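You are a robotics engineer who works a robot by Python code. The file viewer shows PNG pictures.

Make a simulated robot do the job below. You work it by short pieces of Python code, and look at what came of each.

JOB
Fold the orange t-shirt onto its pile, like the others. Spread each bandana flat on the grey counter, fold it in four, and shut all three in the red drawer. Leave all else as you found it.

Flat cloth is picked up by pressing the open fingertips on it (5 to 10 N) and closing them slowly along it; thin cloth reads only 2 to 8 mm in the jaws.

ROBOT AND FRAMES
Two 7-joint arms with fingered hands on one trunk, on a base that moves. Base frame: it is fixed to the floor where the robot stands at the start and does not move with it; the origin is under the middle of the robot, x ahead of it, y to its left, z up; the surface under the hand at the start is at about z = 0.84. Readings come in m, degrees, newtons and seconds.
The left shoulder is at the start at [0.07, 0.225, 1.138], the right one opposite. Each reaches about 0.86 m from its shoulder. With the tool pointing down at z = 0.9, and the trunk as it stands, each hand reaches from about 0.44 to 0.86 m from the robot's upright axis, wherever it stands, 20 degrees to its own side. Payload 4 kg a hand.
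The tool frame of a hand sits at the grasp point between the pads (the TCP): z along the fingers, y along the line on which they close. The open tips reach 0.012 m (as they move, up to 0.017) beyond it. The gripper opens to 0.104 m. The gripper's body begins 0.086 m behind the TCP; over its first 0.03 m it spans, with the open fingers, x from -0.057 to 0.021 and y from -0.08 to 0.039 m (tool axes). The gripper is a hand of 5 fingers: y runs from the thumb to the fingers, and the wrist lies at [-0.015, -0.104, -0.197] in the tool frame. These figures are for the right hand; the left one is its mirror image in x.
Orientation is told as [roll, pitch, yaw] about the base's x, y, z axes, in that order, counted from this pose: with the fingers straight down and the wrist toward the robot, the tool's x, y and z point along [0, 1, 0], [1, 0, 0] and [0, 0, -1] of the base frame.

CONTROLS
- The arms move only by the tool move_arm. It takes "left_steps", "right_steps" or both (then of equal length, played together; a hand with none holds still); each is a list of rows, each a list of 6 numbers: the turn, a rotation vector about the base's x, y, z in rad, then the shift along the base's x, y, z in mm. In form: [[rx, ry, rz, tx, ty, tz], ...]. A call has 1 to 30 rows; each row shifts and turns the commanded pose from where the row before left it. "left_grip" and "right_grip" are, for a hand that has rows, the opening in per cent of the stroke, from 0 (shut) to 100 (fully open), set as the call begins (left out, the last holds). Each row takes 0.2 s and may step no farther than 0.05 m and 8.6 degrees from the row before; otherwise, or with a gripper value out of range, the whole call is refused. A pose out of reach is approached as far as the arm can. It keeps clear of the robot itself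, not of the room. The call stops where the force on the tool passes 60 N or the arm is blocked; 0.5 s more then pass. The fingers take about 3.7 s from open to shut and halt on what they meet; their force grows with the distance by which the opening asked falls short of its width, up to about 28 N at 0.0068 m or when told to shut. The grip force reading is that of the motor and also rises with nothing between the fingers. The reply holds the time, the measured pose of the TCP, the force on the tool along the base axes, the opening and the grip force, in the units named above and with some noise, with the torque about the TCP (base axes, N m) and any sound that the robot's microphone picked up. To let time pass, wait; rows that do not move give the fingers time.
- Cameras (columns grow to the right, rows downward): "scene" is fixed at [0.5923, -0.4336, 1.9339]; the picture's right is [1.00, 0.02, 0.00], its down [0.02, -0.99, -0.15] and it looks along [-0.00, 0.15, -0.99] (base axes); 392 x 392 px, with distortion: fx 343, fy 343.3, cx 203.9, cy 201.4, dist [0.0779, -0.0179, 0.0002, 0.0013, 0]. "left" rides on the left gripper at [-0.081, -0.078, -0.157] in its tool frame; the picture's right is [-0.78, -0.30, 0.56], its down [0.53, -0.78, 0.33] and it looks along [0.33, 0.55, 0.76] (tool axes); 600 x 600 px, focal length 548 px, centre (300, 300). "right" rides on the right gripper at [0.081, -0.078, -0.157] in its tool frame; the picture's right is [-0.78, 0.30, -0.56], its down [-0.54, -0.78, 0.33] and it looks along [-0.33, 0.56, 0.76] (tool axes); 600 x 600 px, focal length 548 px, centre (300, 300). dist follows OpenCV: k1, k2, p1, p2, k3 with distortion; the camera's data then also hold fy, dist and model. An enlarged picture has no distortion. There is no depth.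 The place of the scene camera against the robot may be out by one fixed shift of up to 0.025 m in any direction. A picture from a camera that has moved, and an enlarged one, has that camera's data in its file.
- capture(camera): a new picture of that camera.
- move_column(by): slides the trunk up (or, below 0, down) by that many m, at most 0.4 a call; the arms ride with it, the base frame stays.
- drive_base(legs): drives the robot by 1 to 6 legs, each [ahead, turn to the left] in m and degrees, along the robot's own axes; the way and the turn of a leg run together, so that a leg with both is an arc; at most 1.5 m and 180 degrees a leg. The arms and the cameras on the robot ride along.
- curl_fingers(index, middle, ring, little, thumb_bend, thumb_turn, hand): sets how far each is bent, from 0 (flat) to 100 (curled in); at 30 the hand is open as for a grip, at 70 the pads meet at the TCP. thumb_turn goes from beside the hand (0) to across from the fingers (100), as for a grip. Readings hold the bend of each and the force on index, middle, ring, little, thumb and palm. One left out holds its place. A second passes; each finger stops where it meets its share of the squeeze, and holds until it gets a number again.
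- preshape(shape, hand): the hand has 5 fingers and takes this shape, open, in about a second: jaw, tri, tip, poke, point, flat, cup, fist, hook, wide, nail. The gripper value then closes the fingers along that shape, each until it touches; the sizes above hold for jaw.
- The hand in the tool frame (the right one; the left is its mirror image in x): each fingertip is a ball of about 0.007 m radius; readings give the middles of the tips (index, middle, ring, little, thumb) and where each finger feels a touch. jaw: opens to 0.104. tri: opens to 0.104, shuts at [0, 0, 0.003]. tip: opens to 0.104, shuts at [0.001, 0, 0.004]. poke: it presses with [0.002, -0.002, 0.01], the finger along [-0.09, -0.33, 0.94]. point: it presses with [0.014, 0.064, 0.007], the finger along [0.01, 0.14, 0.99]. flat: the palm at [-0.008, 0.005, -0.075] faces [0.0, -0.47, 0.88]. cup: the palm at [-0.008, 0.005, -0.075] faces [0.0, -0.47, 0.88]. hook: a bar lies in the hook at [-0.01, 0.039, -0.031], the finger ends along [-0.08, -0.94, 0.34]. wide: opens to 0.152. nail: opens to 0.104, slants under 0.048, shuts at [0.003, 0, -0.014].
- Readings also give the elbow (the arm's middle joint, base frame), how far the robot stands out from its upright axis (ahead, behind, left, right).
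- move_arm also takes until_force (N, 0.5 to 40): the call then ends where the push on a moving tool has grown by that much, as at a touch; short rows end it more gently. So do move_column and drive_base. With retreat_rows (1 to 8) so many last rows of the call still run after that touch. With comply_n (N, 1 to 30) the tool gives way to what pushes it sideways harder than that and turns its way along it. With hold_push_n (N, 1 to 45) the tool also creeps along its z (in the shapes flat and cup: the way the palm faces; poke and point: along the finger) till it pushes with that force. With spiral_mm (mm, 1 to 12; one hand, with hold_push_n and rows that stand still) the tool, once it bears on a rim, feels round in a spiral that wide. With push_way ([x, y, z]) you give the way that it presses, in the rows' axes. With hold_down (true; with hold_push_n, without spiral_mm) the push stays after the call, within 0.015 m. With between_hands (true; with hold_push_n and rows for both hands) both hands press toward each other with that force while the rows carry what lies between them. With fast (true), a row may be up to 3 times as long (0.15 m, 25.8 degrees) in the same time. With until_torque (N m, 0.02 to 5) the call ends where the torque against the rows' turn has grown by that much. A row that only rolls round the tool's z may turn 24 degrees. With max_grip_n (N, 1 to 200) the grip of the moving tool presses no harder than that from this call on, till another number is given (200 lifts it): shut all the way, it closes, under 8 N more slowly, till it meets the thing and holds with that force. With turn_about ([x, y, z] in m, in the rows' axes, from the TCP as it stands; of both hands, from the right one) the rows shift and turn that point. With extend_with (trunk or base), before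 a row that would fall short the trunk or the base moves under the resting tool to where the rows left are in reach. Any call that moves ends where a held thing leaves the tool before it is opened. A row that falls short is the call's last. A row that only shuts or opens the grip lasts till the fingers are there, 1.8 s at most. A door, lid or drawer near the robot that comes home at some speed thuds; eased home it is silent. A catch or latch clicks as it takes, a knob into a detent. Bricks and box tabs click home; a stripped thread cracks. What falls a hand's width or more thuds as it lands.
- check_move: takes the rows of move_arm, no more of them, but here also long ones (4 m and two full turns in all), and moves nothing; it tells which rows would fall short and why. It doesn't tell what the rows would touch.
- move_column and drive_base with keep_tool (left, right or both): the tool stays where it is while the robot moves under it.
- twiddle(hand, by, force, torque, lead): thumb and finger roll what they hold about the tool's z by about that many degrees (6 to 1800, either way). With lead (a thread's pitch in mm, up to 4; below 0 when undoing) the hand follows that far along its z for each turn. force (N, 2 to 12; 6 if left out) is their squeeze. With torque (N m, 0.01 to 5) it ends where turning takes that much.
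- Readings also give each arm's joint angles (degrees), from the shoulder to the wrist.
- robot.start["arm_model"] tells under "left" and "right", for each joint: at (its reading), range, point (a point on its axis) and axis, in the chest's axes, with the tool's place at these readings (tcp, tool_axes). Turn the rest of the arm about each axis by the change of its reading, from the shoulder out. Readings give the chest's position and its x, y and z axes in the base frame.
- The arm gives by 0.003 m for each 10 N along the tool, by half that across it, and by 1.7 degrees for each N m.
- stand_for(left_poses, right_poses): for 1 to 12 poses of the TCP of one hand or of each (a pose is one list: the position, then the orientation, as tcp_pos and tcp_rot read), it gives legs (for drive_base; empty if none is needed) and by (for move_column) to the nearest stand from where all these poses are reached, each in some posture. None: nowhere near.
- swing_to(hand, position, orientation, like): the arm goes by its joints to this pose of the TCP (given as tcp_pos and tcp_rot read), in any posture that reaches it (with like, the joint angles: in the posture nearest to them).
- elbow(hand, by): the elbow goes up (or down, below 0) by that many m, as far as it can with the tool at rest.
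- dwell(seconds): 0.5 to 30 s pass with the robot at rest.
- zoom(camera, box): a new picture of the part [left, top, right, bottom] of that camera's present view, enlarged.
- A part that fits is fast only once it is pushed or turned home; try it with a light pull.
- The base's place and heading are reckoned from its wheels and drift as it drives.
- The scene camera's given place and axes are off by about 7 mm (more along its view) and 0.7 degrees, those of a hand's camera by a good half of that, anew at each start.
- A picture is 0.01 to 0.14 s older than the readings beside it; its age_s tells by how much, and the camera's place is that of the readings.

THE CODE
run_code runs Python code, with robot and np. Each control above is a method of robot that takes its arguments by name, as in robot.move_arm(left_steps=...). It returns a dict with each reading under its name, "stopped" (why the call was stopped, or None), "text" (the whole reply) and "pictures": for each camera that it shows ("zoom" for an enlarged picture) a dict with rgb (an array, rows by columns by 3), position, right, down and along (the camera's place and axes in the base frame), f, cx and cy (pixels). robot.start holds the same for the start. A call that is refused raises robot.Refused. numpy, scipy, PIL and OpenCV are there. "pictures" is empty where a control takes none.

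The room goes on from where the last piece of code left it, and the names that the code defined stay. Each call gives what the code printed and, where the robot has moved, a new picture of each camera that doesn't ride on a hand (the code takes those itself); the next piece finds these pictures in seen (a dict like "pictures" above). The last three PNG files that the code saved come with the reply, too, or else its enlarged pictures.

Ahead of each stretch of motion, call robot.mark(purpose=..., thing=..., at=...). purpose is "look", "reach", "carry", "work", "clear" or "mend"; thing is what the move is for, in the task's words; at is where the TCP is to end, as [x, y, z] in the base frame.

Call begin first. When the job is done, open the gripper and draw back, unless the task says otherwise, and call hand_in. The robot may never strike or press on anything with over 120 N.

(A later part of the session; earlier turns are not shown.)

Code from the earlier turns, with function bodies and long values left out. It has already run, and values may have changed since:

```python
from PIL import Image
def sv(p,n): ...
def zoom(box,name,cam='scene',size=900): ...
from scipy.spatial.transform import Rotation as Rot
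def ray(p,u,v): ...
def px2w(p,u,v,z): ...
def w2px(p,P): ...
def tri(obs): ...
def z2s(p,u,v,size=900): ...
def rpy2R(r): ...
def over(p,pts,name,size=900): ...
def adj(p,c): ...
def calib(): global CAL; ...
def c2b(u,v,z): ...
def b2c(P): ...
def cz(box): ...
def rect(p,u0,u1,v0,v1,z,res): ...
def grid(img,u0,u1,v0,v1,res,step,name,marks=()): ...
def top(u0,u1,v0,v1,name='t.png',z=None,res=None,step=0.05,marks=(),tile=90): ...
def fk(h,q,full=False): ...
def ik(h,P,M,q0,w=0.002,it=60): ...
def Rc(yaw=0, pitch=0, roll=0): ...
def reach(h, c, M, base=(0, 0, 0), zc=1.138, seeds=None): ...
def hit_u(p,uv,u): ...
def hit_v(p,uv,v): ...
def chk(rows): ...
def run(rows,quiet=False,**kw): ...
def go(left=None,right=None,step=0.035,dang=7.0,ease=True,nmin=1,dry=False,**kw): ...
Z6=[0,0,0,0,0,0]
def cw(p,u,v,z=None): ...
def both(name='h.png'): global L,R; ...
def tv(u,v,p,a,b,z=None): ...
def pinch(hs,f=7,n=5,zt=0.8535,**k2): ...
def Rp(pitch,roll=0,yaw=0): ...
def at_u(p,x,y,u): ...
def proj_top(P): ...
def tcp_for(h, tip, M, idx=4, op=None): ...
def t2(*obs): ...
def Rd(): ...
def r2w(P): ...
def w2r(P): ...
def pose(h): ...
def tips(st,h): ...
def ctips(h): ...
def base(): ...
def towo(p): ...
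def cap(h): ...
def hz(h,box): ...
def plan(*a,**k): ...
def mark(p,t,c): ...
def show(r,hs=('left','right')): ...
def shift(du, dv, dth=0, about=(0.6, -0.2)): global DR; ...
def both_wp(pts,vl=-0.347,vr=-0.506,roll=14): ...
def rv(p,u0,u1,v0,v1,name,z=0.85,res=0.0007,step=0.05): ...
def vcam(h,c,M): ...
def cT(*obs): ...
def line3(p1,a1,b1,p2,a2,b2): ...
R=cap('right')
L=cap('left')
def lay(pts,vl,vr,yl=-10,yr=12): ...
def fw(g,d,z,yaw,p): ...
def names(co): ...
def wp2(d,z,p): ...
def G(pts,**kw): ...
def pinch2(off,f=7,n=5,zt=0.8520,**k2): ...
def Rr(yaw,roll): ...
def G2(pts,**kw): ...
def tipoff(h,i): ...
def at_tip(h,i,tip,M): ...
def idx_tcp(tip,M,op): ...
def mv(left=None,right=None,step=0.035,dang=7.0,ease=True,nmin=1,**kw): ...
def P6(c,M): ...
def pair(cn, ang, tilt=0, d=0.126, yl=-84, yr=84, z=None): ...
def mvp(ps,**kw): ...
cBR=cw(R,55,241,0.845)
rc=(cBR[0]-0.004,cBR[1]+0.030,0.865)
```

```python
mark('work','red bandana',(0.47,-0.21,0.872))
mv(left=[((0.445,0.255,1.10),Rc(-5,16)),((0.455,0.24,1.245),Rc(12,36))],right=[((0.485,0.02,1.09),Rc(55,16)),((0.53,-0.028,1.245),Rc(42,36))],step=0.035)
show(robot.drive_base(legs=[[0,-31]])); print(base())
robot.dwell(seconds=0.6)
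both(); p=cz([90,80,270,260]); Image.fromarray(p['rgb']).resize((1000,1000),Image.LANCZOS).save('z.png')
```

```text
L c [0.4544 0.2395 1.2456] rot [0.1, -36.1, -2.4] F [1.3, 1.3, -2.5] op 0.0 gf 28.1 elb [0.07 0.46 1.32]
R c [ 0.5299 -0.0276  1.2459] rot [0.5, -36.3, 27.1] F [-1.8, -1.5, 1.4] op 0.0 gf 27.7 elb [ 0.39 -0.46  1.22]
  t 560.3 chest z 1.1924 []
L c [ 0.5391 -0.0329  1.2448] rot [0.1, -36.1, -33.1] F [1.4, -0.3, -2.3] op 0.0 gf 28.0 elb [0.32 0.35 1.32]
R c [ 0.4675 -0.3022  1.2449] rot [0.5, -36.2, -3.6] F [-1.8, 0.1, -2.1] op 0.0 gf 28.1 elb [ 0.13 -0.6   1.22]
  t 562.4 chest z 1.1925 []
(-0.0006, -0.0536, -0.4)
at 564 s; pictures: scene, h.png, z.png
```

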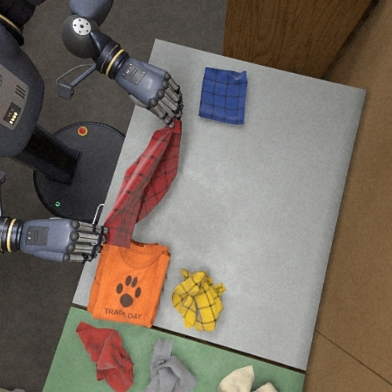

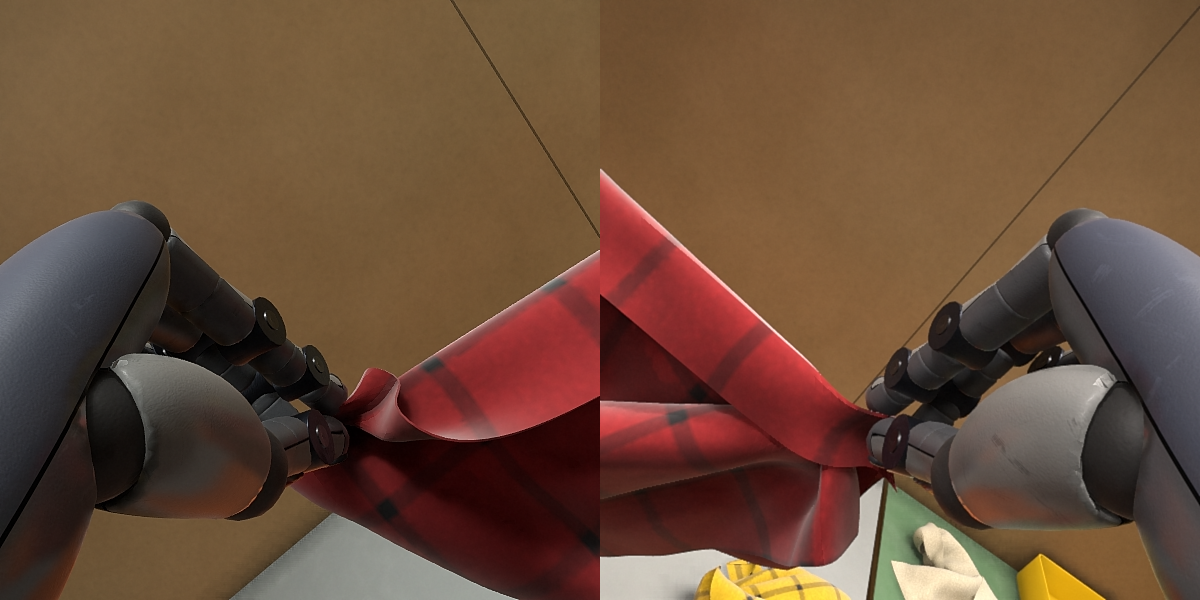

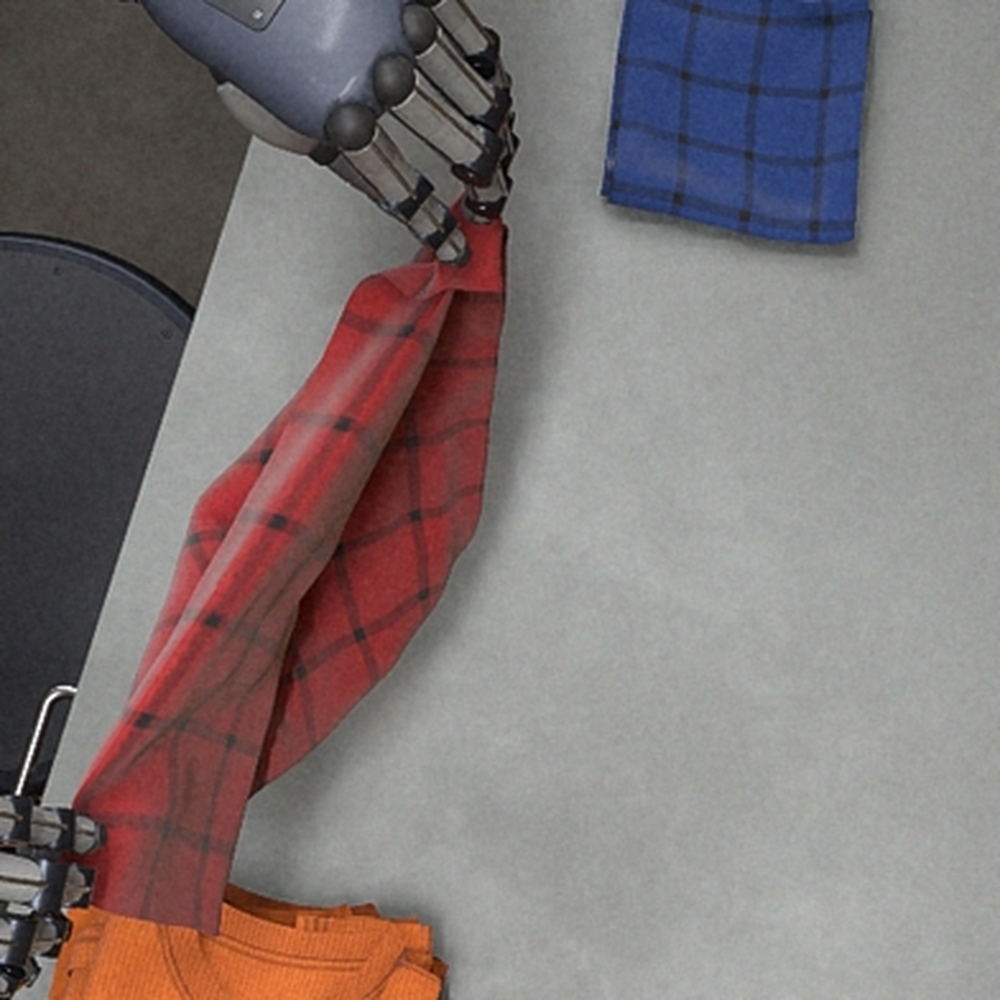

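```python
p=hz('right',[0,280,320,600]); Image.fromarray(p['rgb']).resize((1000,1000),Image.LANCZOS).save('z.png')
p=hz('left',[280,280,600,600]); Image.fromarray(p['rgb']).resize((1000,1000),Image.LANCZOS).save('z2.png')
p=cz([98,170,178,255]); Image.fromarray(p['rgb']).resize((940,1000),Image.LANCZOS).save('z3.png')
```

```text
at 567 s; pictures: z.png, z2.png, z3.png
```

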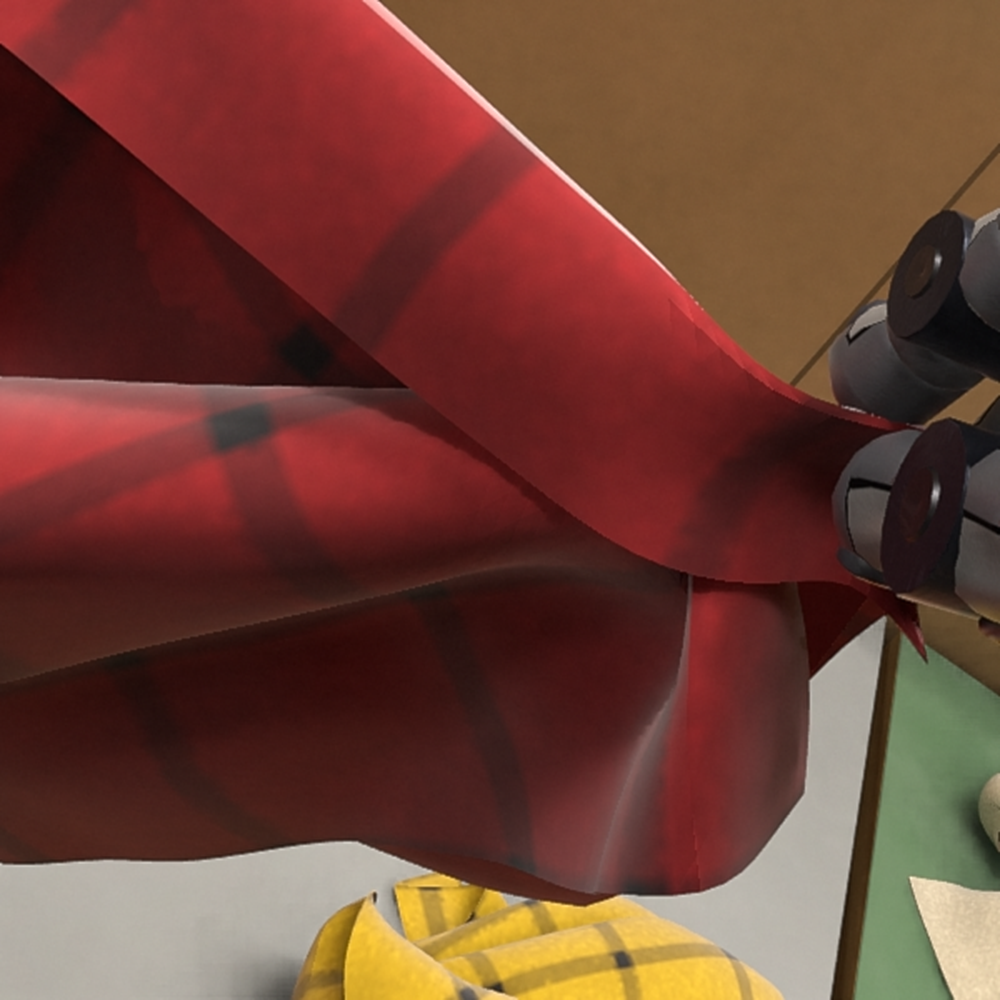

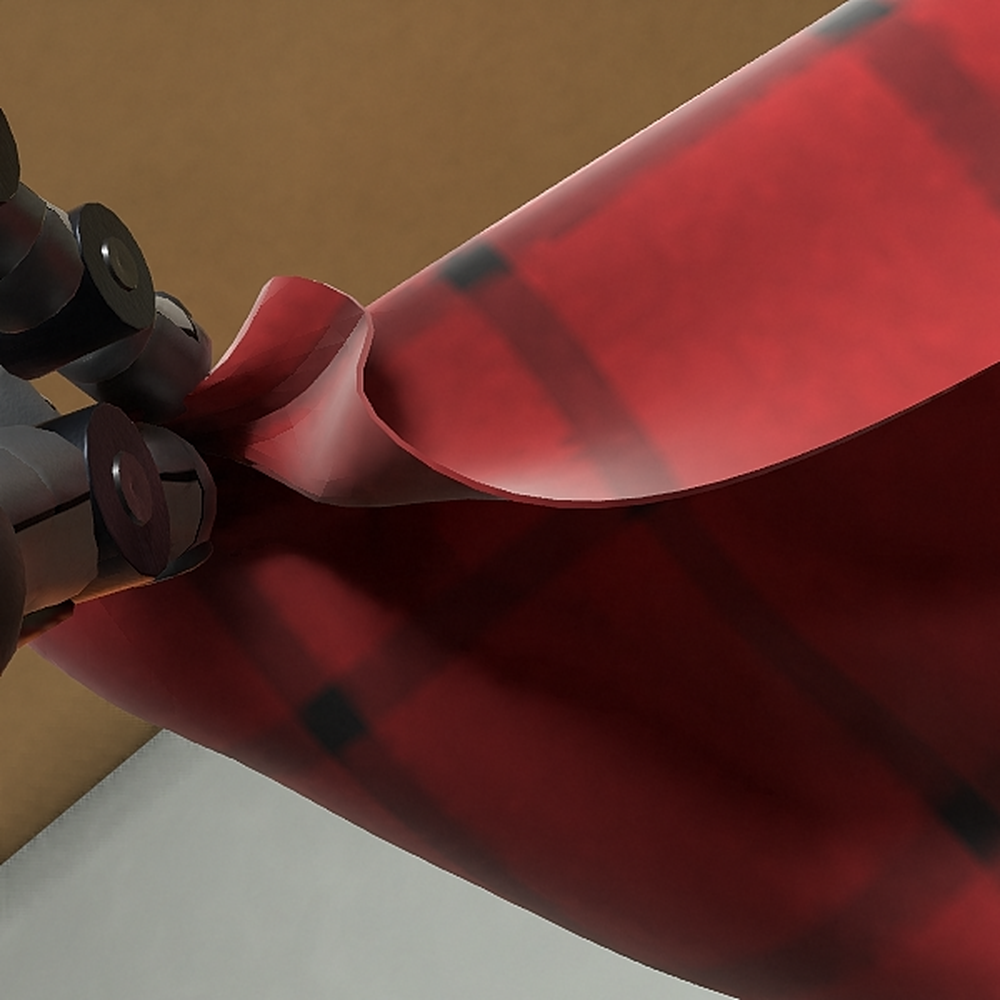

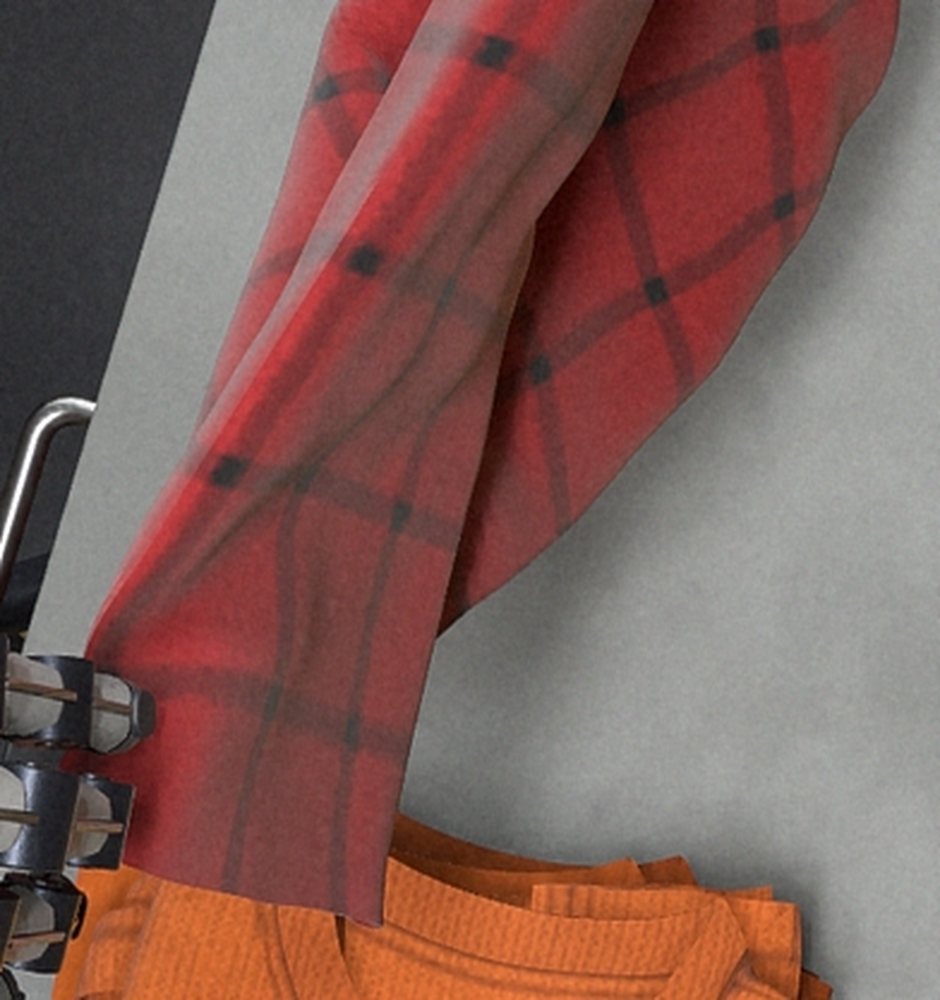

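```python
mark('mend','red bandana',(0.66,-0.20,1.26))
mv(left=[((0.62,0.03,1.26),Rc(-8,34)),((0.68,0.065,1.26),Rc(0,32))],right=[((0.59,-0.24,1.26),Rc(18,34)),((0.68,-0.205,1.26),Rc(22,32))],step=0.03,quiet=True)
show(robot.move_arm(right_steps=[Z6]*5,right_grip=0,max_grip_n=12),['right'])
both(); p=cz([150,100,290,260]); Image.fromarray(p['rgb']).resize((875,1000),Image.LANCZOS).save('z.png')
```

```text
R c [ 0.6799 -0.2049  1.2596] rot [-0.1, -32.0, 7.8] F [-0.8, -1.0, -1.2] op 0.0 gf 11.9 elb [ 0.31 -0.49  1.24]
  t 571.5 chest z 1.192 []
at 572 s; pictures: scene, h.png, z.png
```

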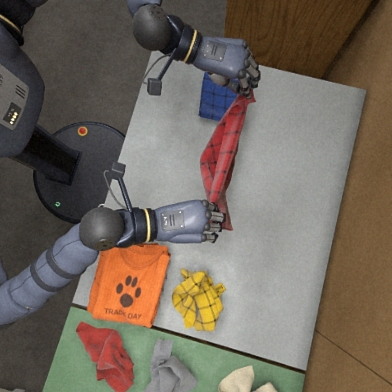

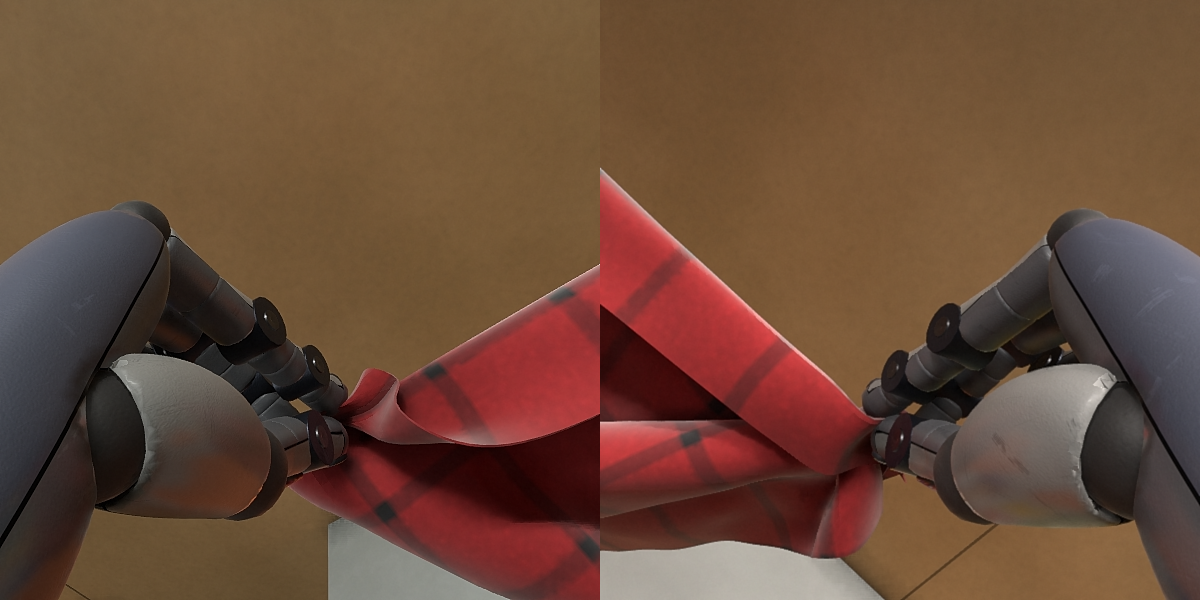

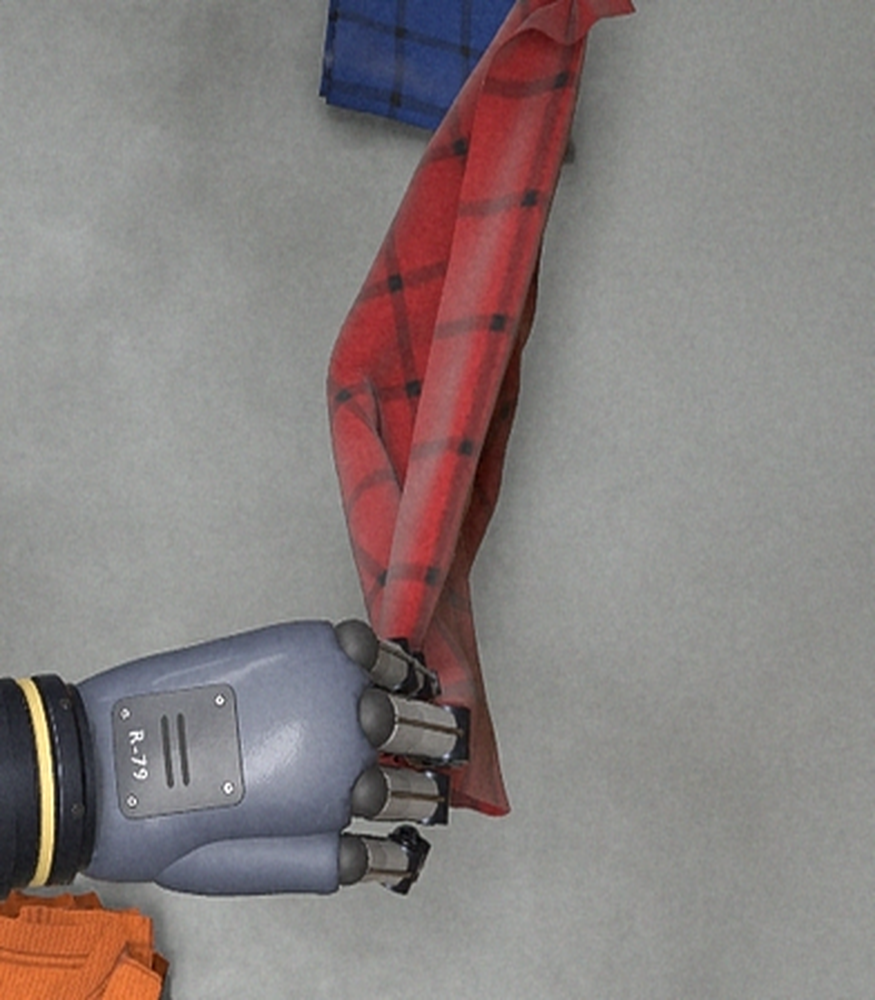

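```python
show(robot.move_arm(right_steps=[Z6]*3,right_grip=0,max_grip_n=4),['right'])
R1_=cap('right')
show(robot.move_arm(right_steps=[[0,0,0,0,0,-35],[0,0,0,0,0,35],Z6,Z6]),['right'])
both(); Image.fromarray(np.hstack([R1_['rgb'],R['rgb']])).save('h2.png')
```

```text
R c [ 0.6799 -0.205   1.2596] rot [-0.1, -32.0, 7.8] F [-0.6, -0.8, -1.3] op 0.0 gf 4.6 elb [ 0.31 -0.49  1.24]
  t 573.4 chest z 1.192 []
R c [ 0.6798 -0.2056  1.2598] rot [0.0, -32.0, 7.8] F [-0.7, 2.1, -0.3] op 0.0 gf 4.4 elb [ 0.31 -0.49  1.24]
  t 574.7 chest z 1.1924 []
at 575 s; pictures: scene, h.png, h2.png
```

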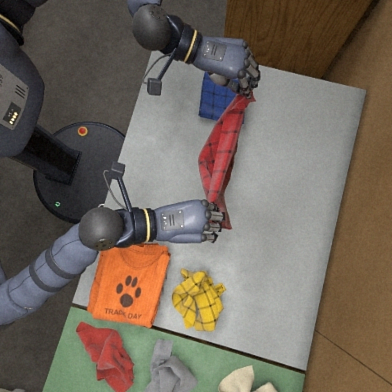

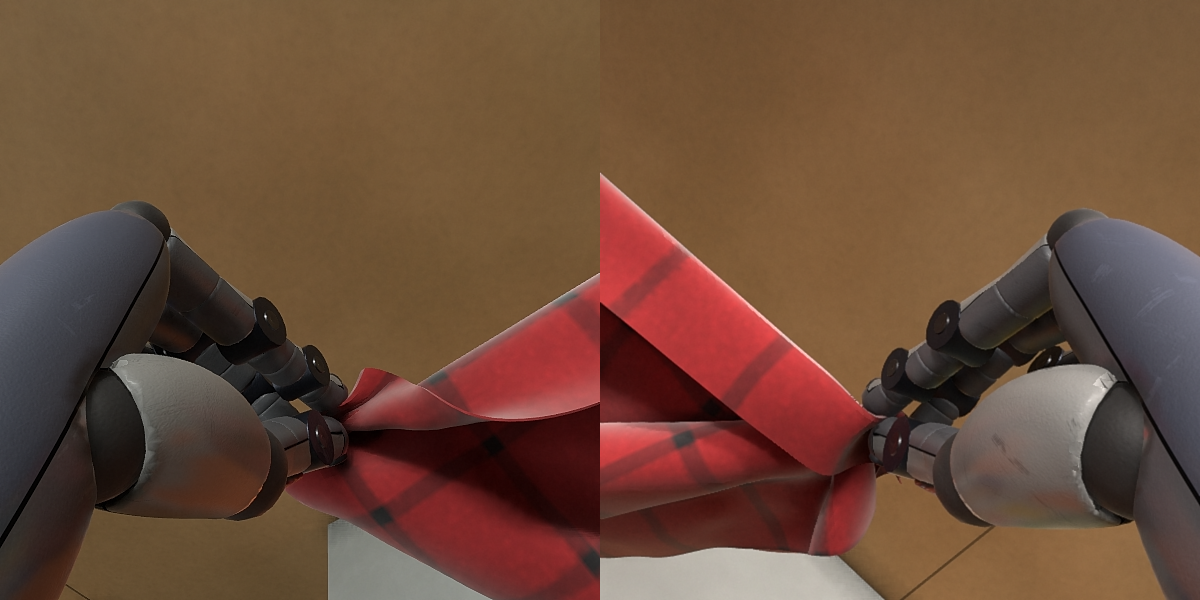

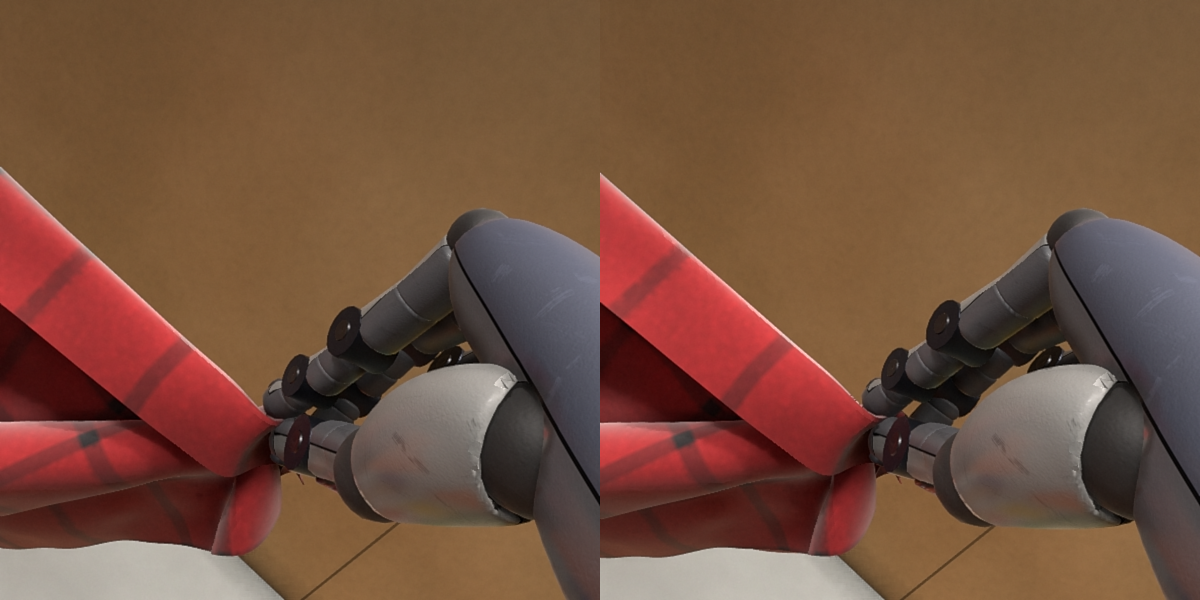

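```python
def Rh(az,down=0,spin=0):
    # right hand, index side up: fingers toward azimuth az, tipped down by 'down'
    a=np.radians(az); d=np.radians(down)
    z=np.array([np.cos(a)*np.cos(d),np.sin(a)*np.cos(d),-np.sin(d)]); x=np.array([np.cos(a)*np.sin(d),np.sin(a)*np.sin(d),np.cos(d)]); y=np.cross(z,x)
    M=np.column_stack([c2b(*x),c2b(*y),c2b(*z)])
    return M@Rot.from_euler('z',spin,degrees=True).as_matrix()
from scipy.spatial.transform import Slerp
def slerp(A,B,k): return Slerp([0,1],Rot.from_matrix([A,B]))(k).as_matrix()
Ma=pose('right')[1]; Mb=Rh(65,15)
Lw=[];Rw=[]
for k,ang in[(0.33,62),(0.66,36),(1,13)]:
    cl=np.array([0.68,0.065,1.26])+k*(np.array([0.66,-0.01,1.335])-np.array([0.68,0.065,1.26]))
    a=np.radians(ang); cr=cl+(0.27+0.008*k)*np.array([-0.3*k*np.sin(a),-np.sin(a),-np.cos(a)])
    Lw.append((tuple(cl),Rc(0,32+13*k))); Rw.append((tuple(cr),slerp(Ma,Mb,k)))
rows=plan({'left':Lw,'right':Rw},0.025,6,True,1); print(chk(rows),Rw[-1][0])
```

```text
every row is in reach
left fingertips at the last pose, as now bent (base frame): [[0.649, -0.18, 1.336], [0.653, -0.16, 1.335], [0.652, -0.145, 1.336], [0.648, -0.13, 1.346], [0.641, -0.171, 1.326]]
right fingertips at the last pose, as now bent (base frame): [[0.619, -0.227, 1.071], [0.614, -0.23, 1.053], [0.606, -0.234, 1.037], [0.598, -0.248, 1.026], [0.608, -0.221, 1.062]] (np.float64(0.6412390820677217), np.float64(-0.07253639310759447), np.float64(1.0641251219897045))
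at 576 s; pictures: scene
```

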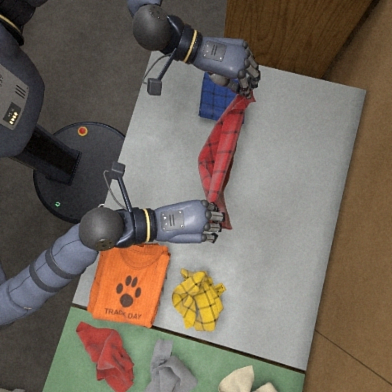

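```python
run(rows,right_grip=0,max_grip_n=200); both('h0.png')
show(robot.move_arm(right_steps=[Z6]*8,right_grip=55),['right'])
robot.dwell(seconds=1.0)
both(); p=cz([170,110,290,240]); Image.fromarray(p['rgb']).resize((920,1000),Image.LANCZOS).save('z.png'); SZ=p
```

```text
L c [ 0.6594 -0.009   1.3353] rot [0.0, -44.7, -14.2] F [1.8, 1.9, -3.3] op 0.0 gf 27.9 elb [0.34 0.29 1.35]
R c [ 0.6415 -0.0723  1.0643] rot [74.8, 0.1, -39.1] F [-0.3, -1.2, 0.3] op 0.0 gf 27.4 elb [ 0.29 -0.44  1.01]
  t 579.4 chest z 1.1922 []
R c [ 0.6413 -0.0724  1.0642] rot [74.8, 0.1, -39.1] F [-0.4, -1.3, -0.4] op 0.0574 gf 0.0 elb [ 0.29 -0.44  1.01]
  t 582.3 chest z 1.1922 []
at 584 s; pictures: scene, h0.png, h.png, z.png
```

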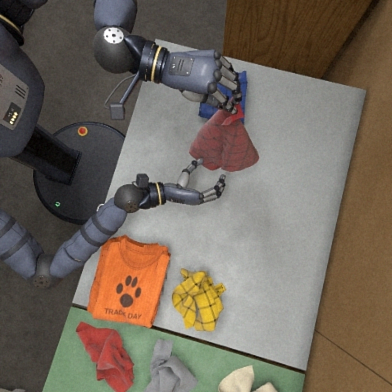

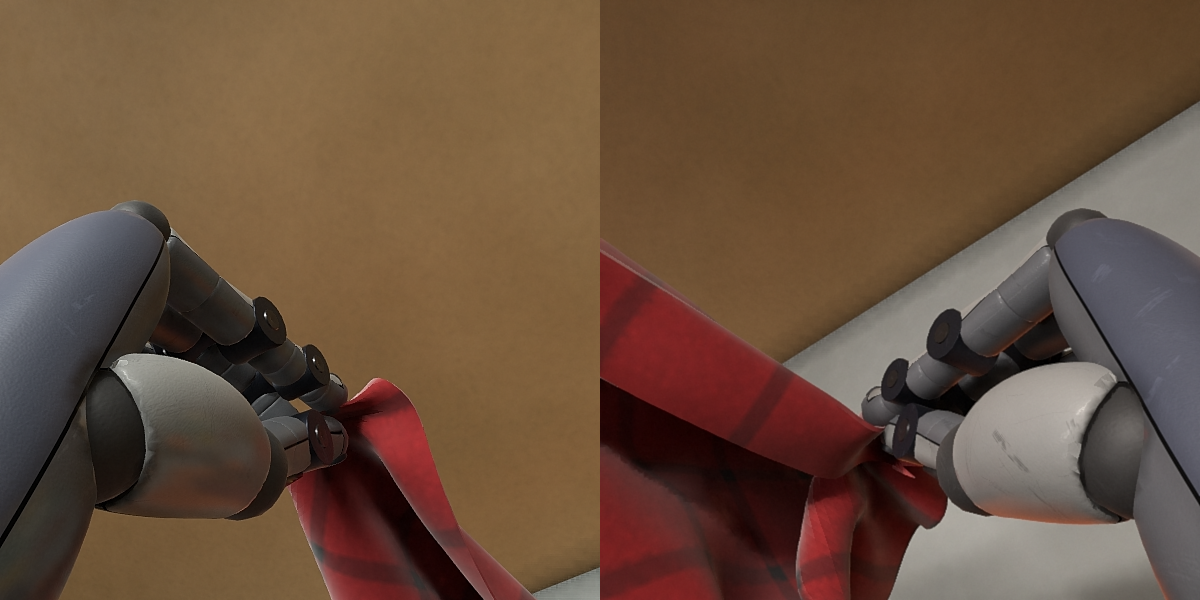

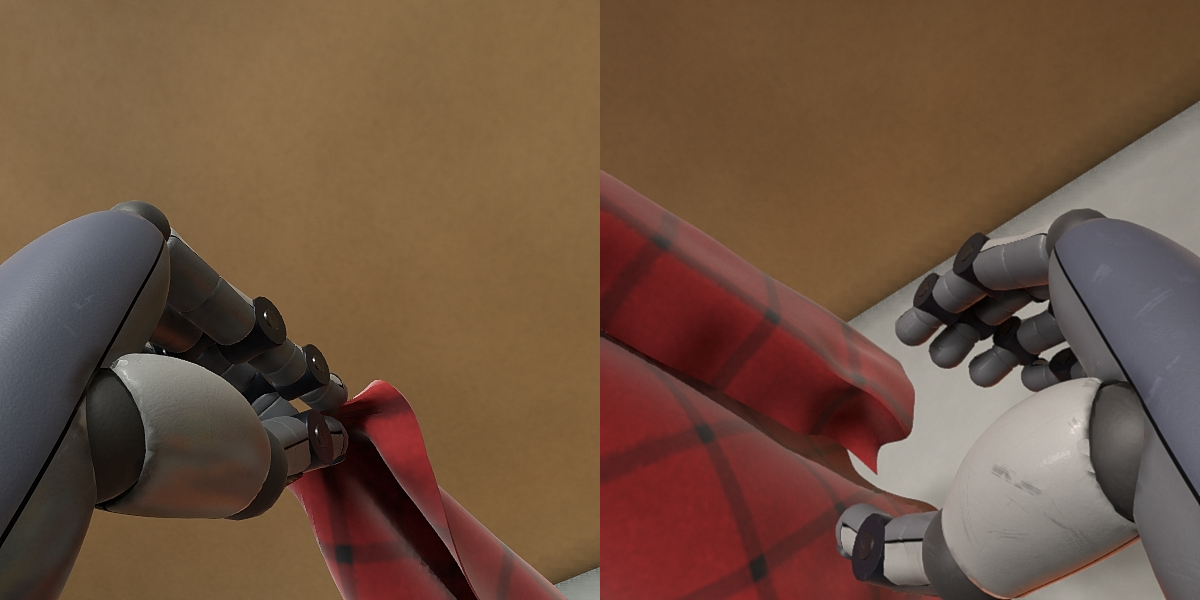

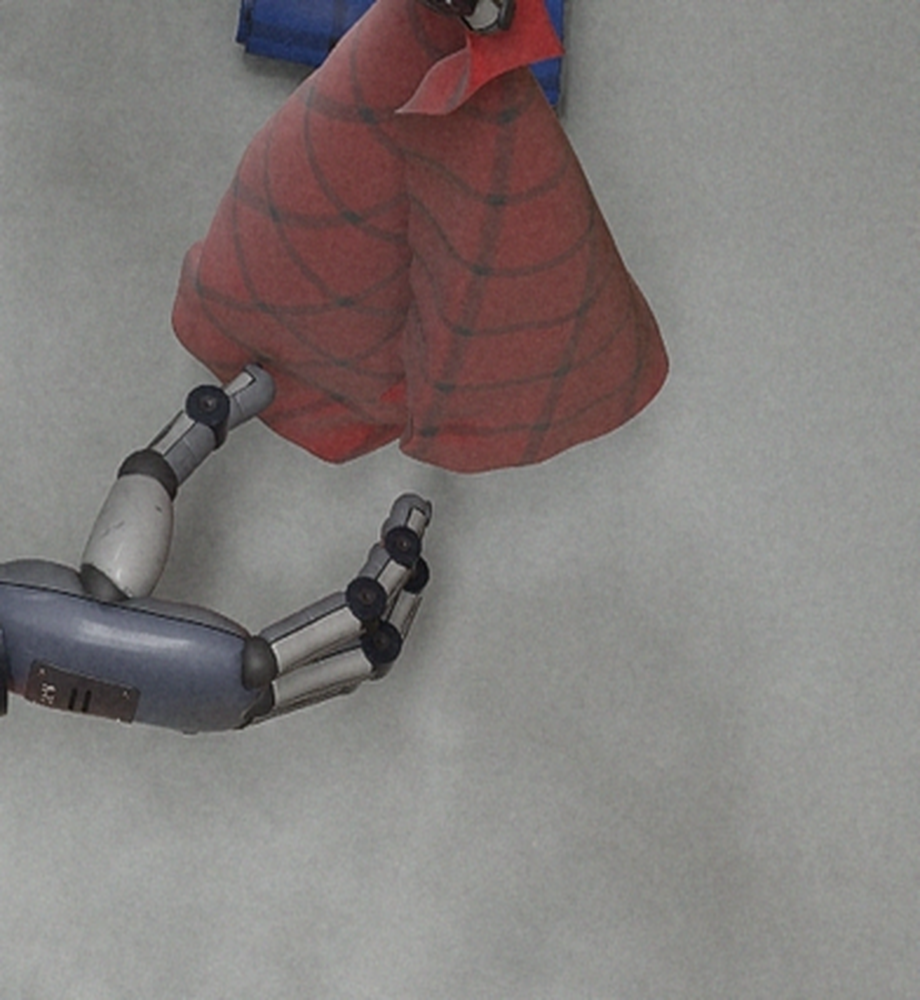

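```python
both(); SZ=cz([205,150,265,195]); print(SZ['rgb'].shape)
Image.fromarray(SZ['rgb']).resize((1200,900),Image.LANCZOS).save('z.png')
RZ=hz('right',[60,240,360,540]); Image.fromarray(RZ['rgb']).resize((1000,1000),Image.LANCZOS).save('z2.png'); print(ctips('right'))
```

```text
(392, 392, 3)
[[ 0.6761 -0.0822  1.0684]
 [ 0.6736 -0.0862  1.0525]
 [ 0.6712 -0.0949  1.0375]
 [ 0.6676 -0.1095  1.0266]
 [ 0.6089 -0.0542  1.0635]]
at 587 s; pictures: h.png, z.png, z2.png
```

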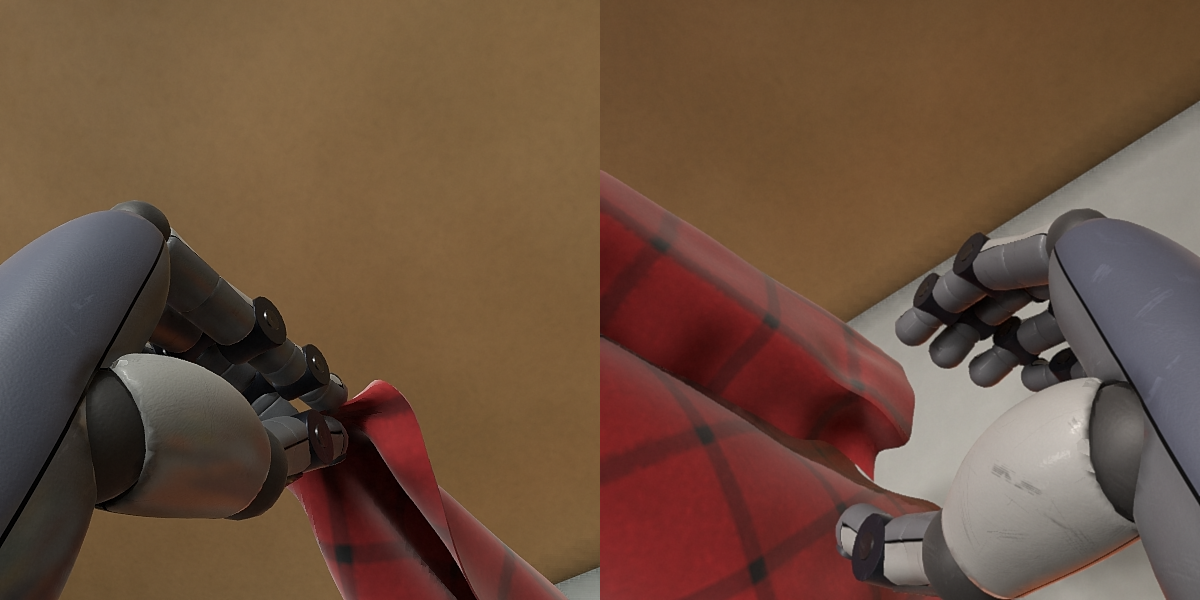

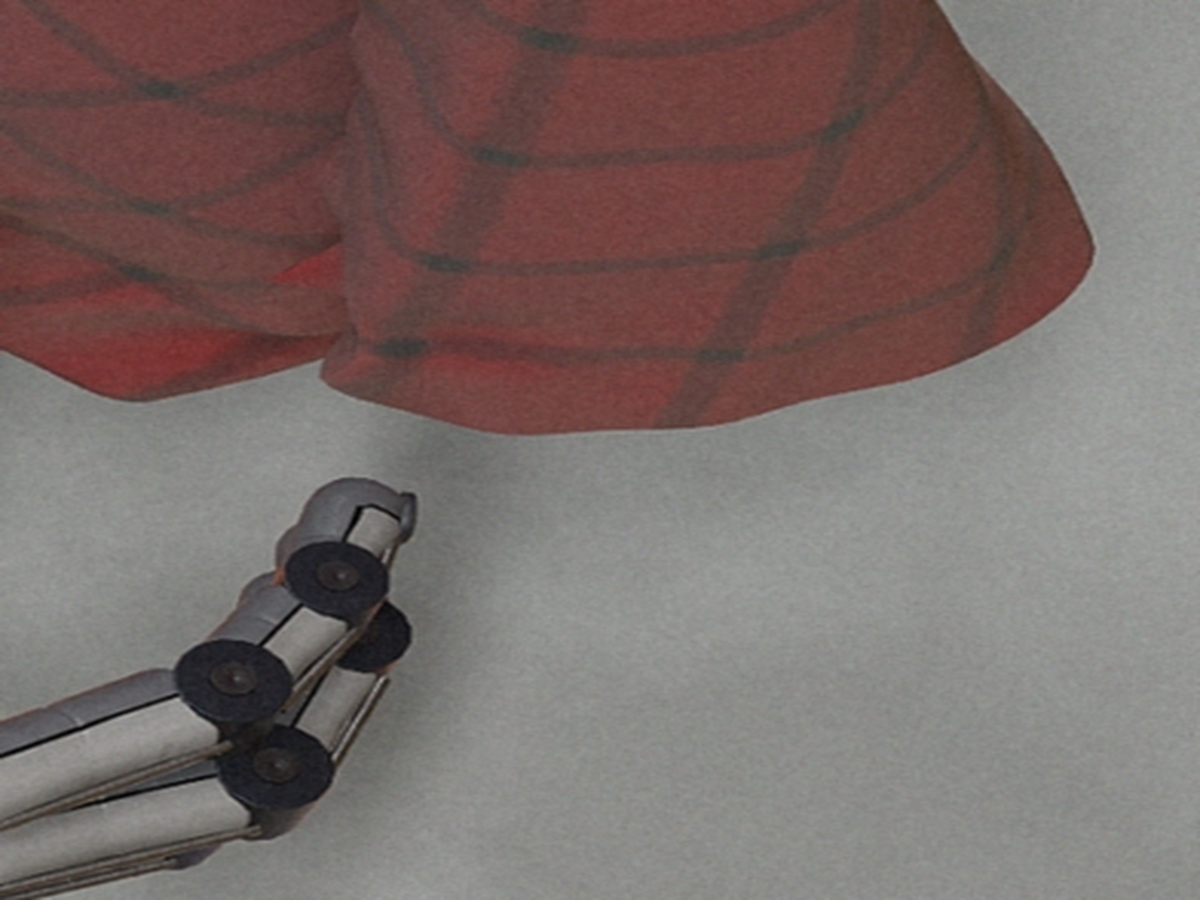

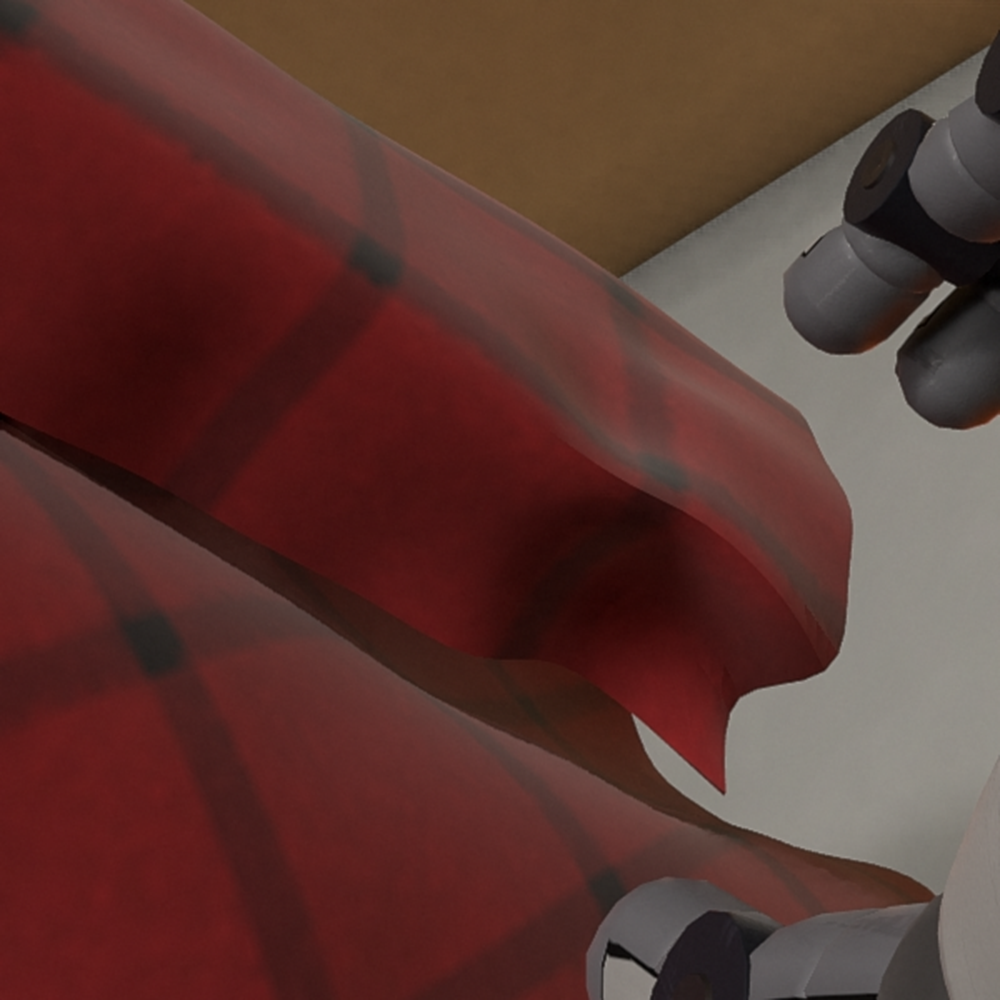

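```python
s_=lambda x,y:(SZ,x*392/1200,y*392/900); r_=lambda x,y:(RZ,x*.6,y*.6)
print('k11',t2(s_(402,347),r_(660,470))); print('k21',t2(s_(445,263),r_(378,262))); print('k31',t2(s_(500,157),r_(12,18)))
print('k12',t2(s_(722,356),r_(628,297))); print('fold end',t2(s_(322,378),r_(835,660)))
for x,y in[(725,793),(510,658),(190,495)]:
    print([tuple(cw(RZ,x*.6,y*.6,z)) for z in(1.0,1.02,1.04,1.06,1.08)])
print('body',t2(s_(158,90),r_(152,645)),t2(s_(150,208),r_(608,890)), t2(s_(150,208),r_(152,645)),t2(s_(140,272),r_(608,890)))
print('idx',t2(s_(352,515),r_(835,305)))
```

```text
k11 (array([ 0.6723, -0.05  ,  1.0624]), array([0.0001, 0.0001]))
k21 (array([ 0.6745, -0.046 ,  1.106 ]), array([0.0003, 0.0003]))
k31 (array([ 0.6768, -0.0395,  1.1504]), array([0.0002, 0.0002]))
k12 (array([ 0.714 , -0.0398,  1.0585]), array([0.0003, 0.0003]))
fold end (array([ 0.663 , -0.0504,  1.0291]), array([0.0007, 0.0007]))
[(np.float64(0.676), np.float64(-0.0102), np.float64(1.0)), (np.float64(0.6593), np.float64(-0.026), np.float64(1.02)), (np.float64(0.6427), np.float64(-0.0418), np.float64(1.04)), (np.float64(0.626), np.float64(-0.0575), np.float64(1.06)), (np.float64(0.6093), np.float64(-0.0733), np.float64(1.08))]
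[(np.float64(0.724), np.float64(0.0379), np.float64(1.0)), (np.float64(0.7022), np.float64(0.017), np.float64(1.02)), (np.float64(0.6804), np.float64(-0.004), np.float64(1.04)), (np.float64(0.6585), np.float64(-0.0249), np.float64(1.06)), (np.float64(0.6367), np.float64(-0.0458), np.float64(1.08))]
[(np.float64(0.8308), np.float64(0.1557), np.float64(1.0)), (np.float64(0.7976), np.float64(0.1221), np.float64(1.02)), (np.float64(0.7643), np.float64(0.0886), np.float64(1.04)), (np.float64(0.731), np.float64(0.055), np.float64(1.06)), (np.float64(0.6977), np.float64(0.0215), np.float64(1.08))]
body (array([ 0.6316, -0.0265,  1.1081]), array([0., 0.])) (array([ 0.6325, -0.0295,  1.046 ]), array([0.0001, 0.0001])) (array([ 0.6302, -0.0409,  1.1111]), array([0.0085, 0.0085])) (array([ 0.6314, -0.0382,  1.05  ]), array([0.005, 0.005]))
idx (array([ 0.6734, -0.0824,  1.0697]), array([0.0004, 0.0004]))
at 587 s; pictures: none, as the robot has not moved
```

```python
Mg=Rh(52,12)
mv(right=[((0.672,-0.066,1.054),Rh(56,13)),((0.6825,-0.050,1.052),Mg)],step=0.008,dang=4,right_grip=50)
robot.dwell(seconds=0.6)
print(ctips('right'))
both(); SZ=cz([195,140,265,210]); Image.fromarray(SZ['rgb']).resize((1000,1000),Image.LANCZOS).save('z.png')
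RZ=hz('right',[100,280,400,580]); Image.fromarray(RZ['rgb']).resize((1000,1000),Image.LANCZOS).save('z2.png')
```

```text
R c [ 0.6823 -0.0493  1.052 ] rot [78.3, 0.1, -52.3] F [1.2, -1.8, -1.6] op 0.0514 gf 0.0 elb [ 0.29 -0.36  0.97]
  t 589.3 chest z 1.1923 []
[[ 0.7115 -0.0657  1.0572]
 [ 0.7092 -0.0684  1.0398]
 [ 0.7052 -0.0743  1.0248]
 [ 0.6973 -0.0875  1.0125]
 [ 0.6578 -0.0264  1.0516]]
at 590 s; pictures: scene, h.png, z.png, z2.png
```

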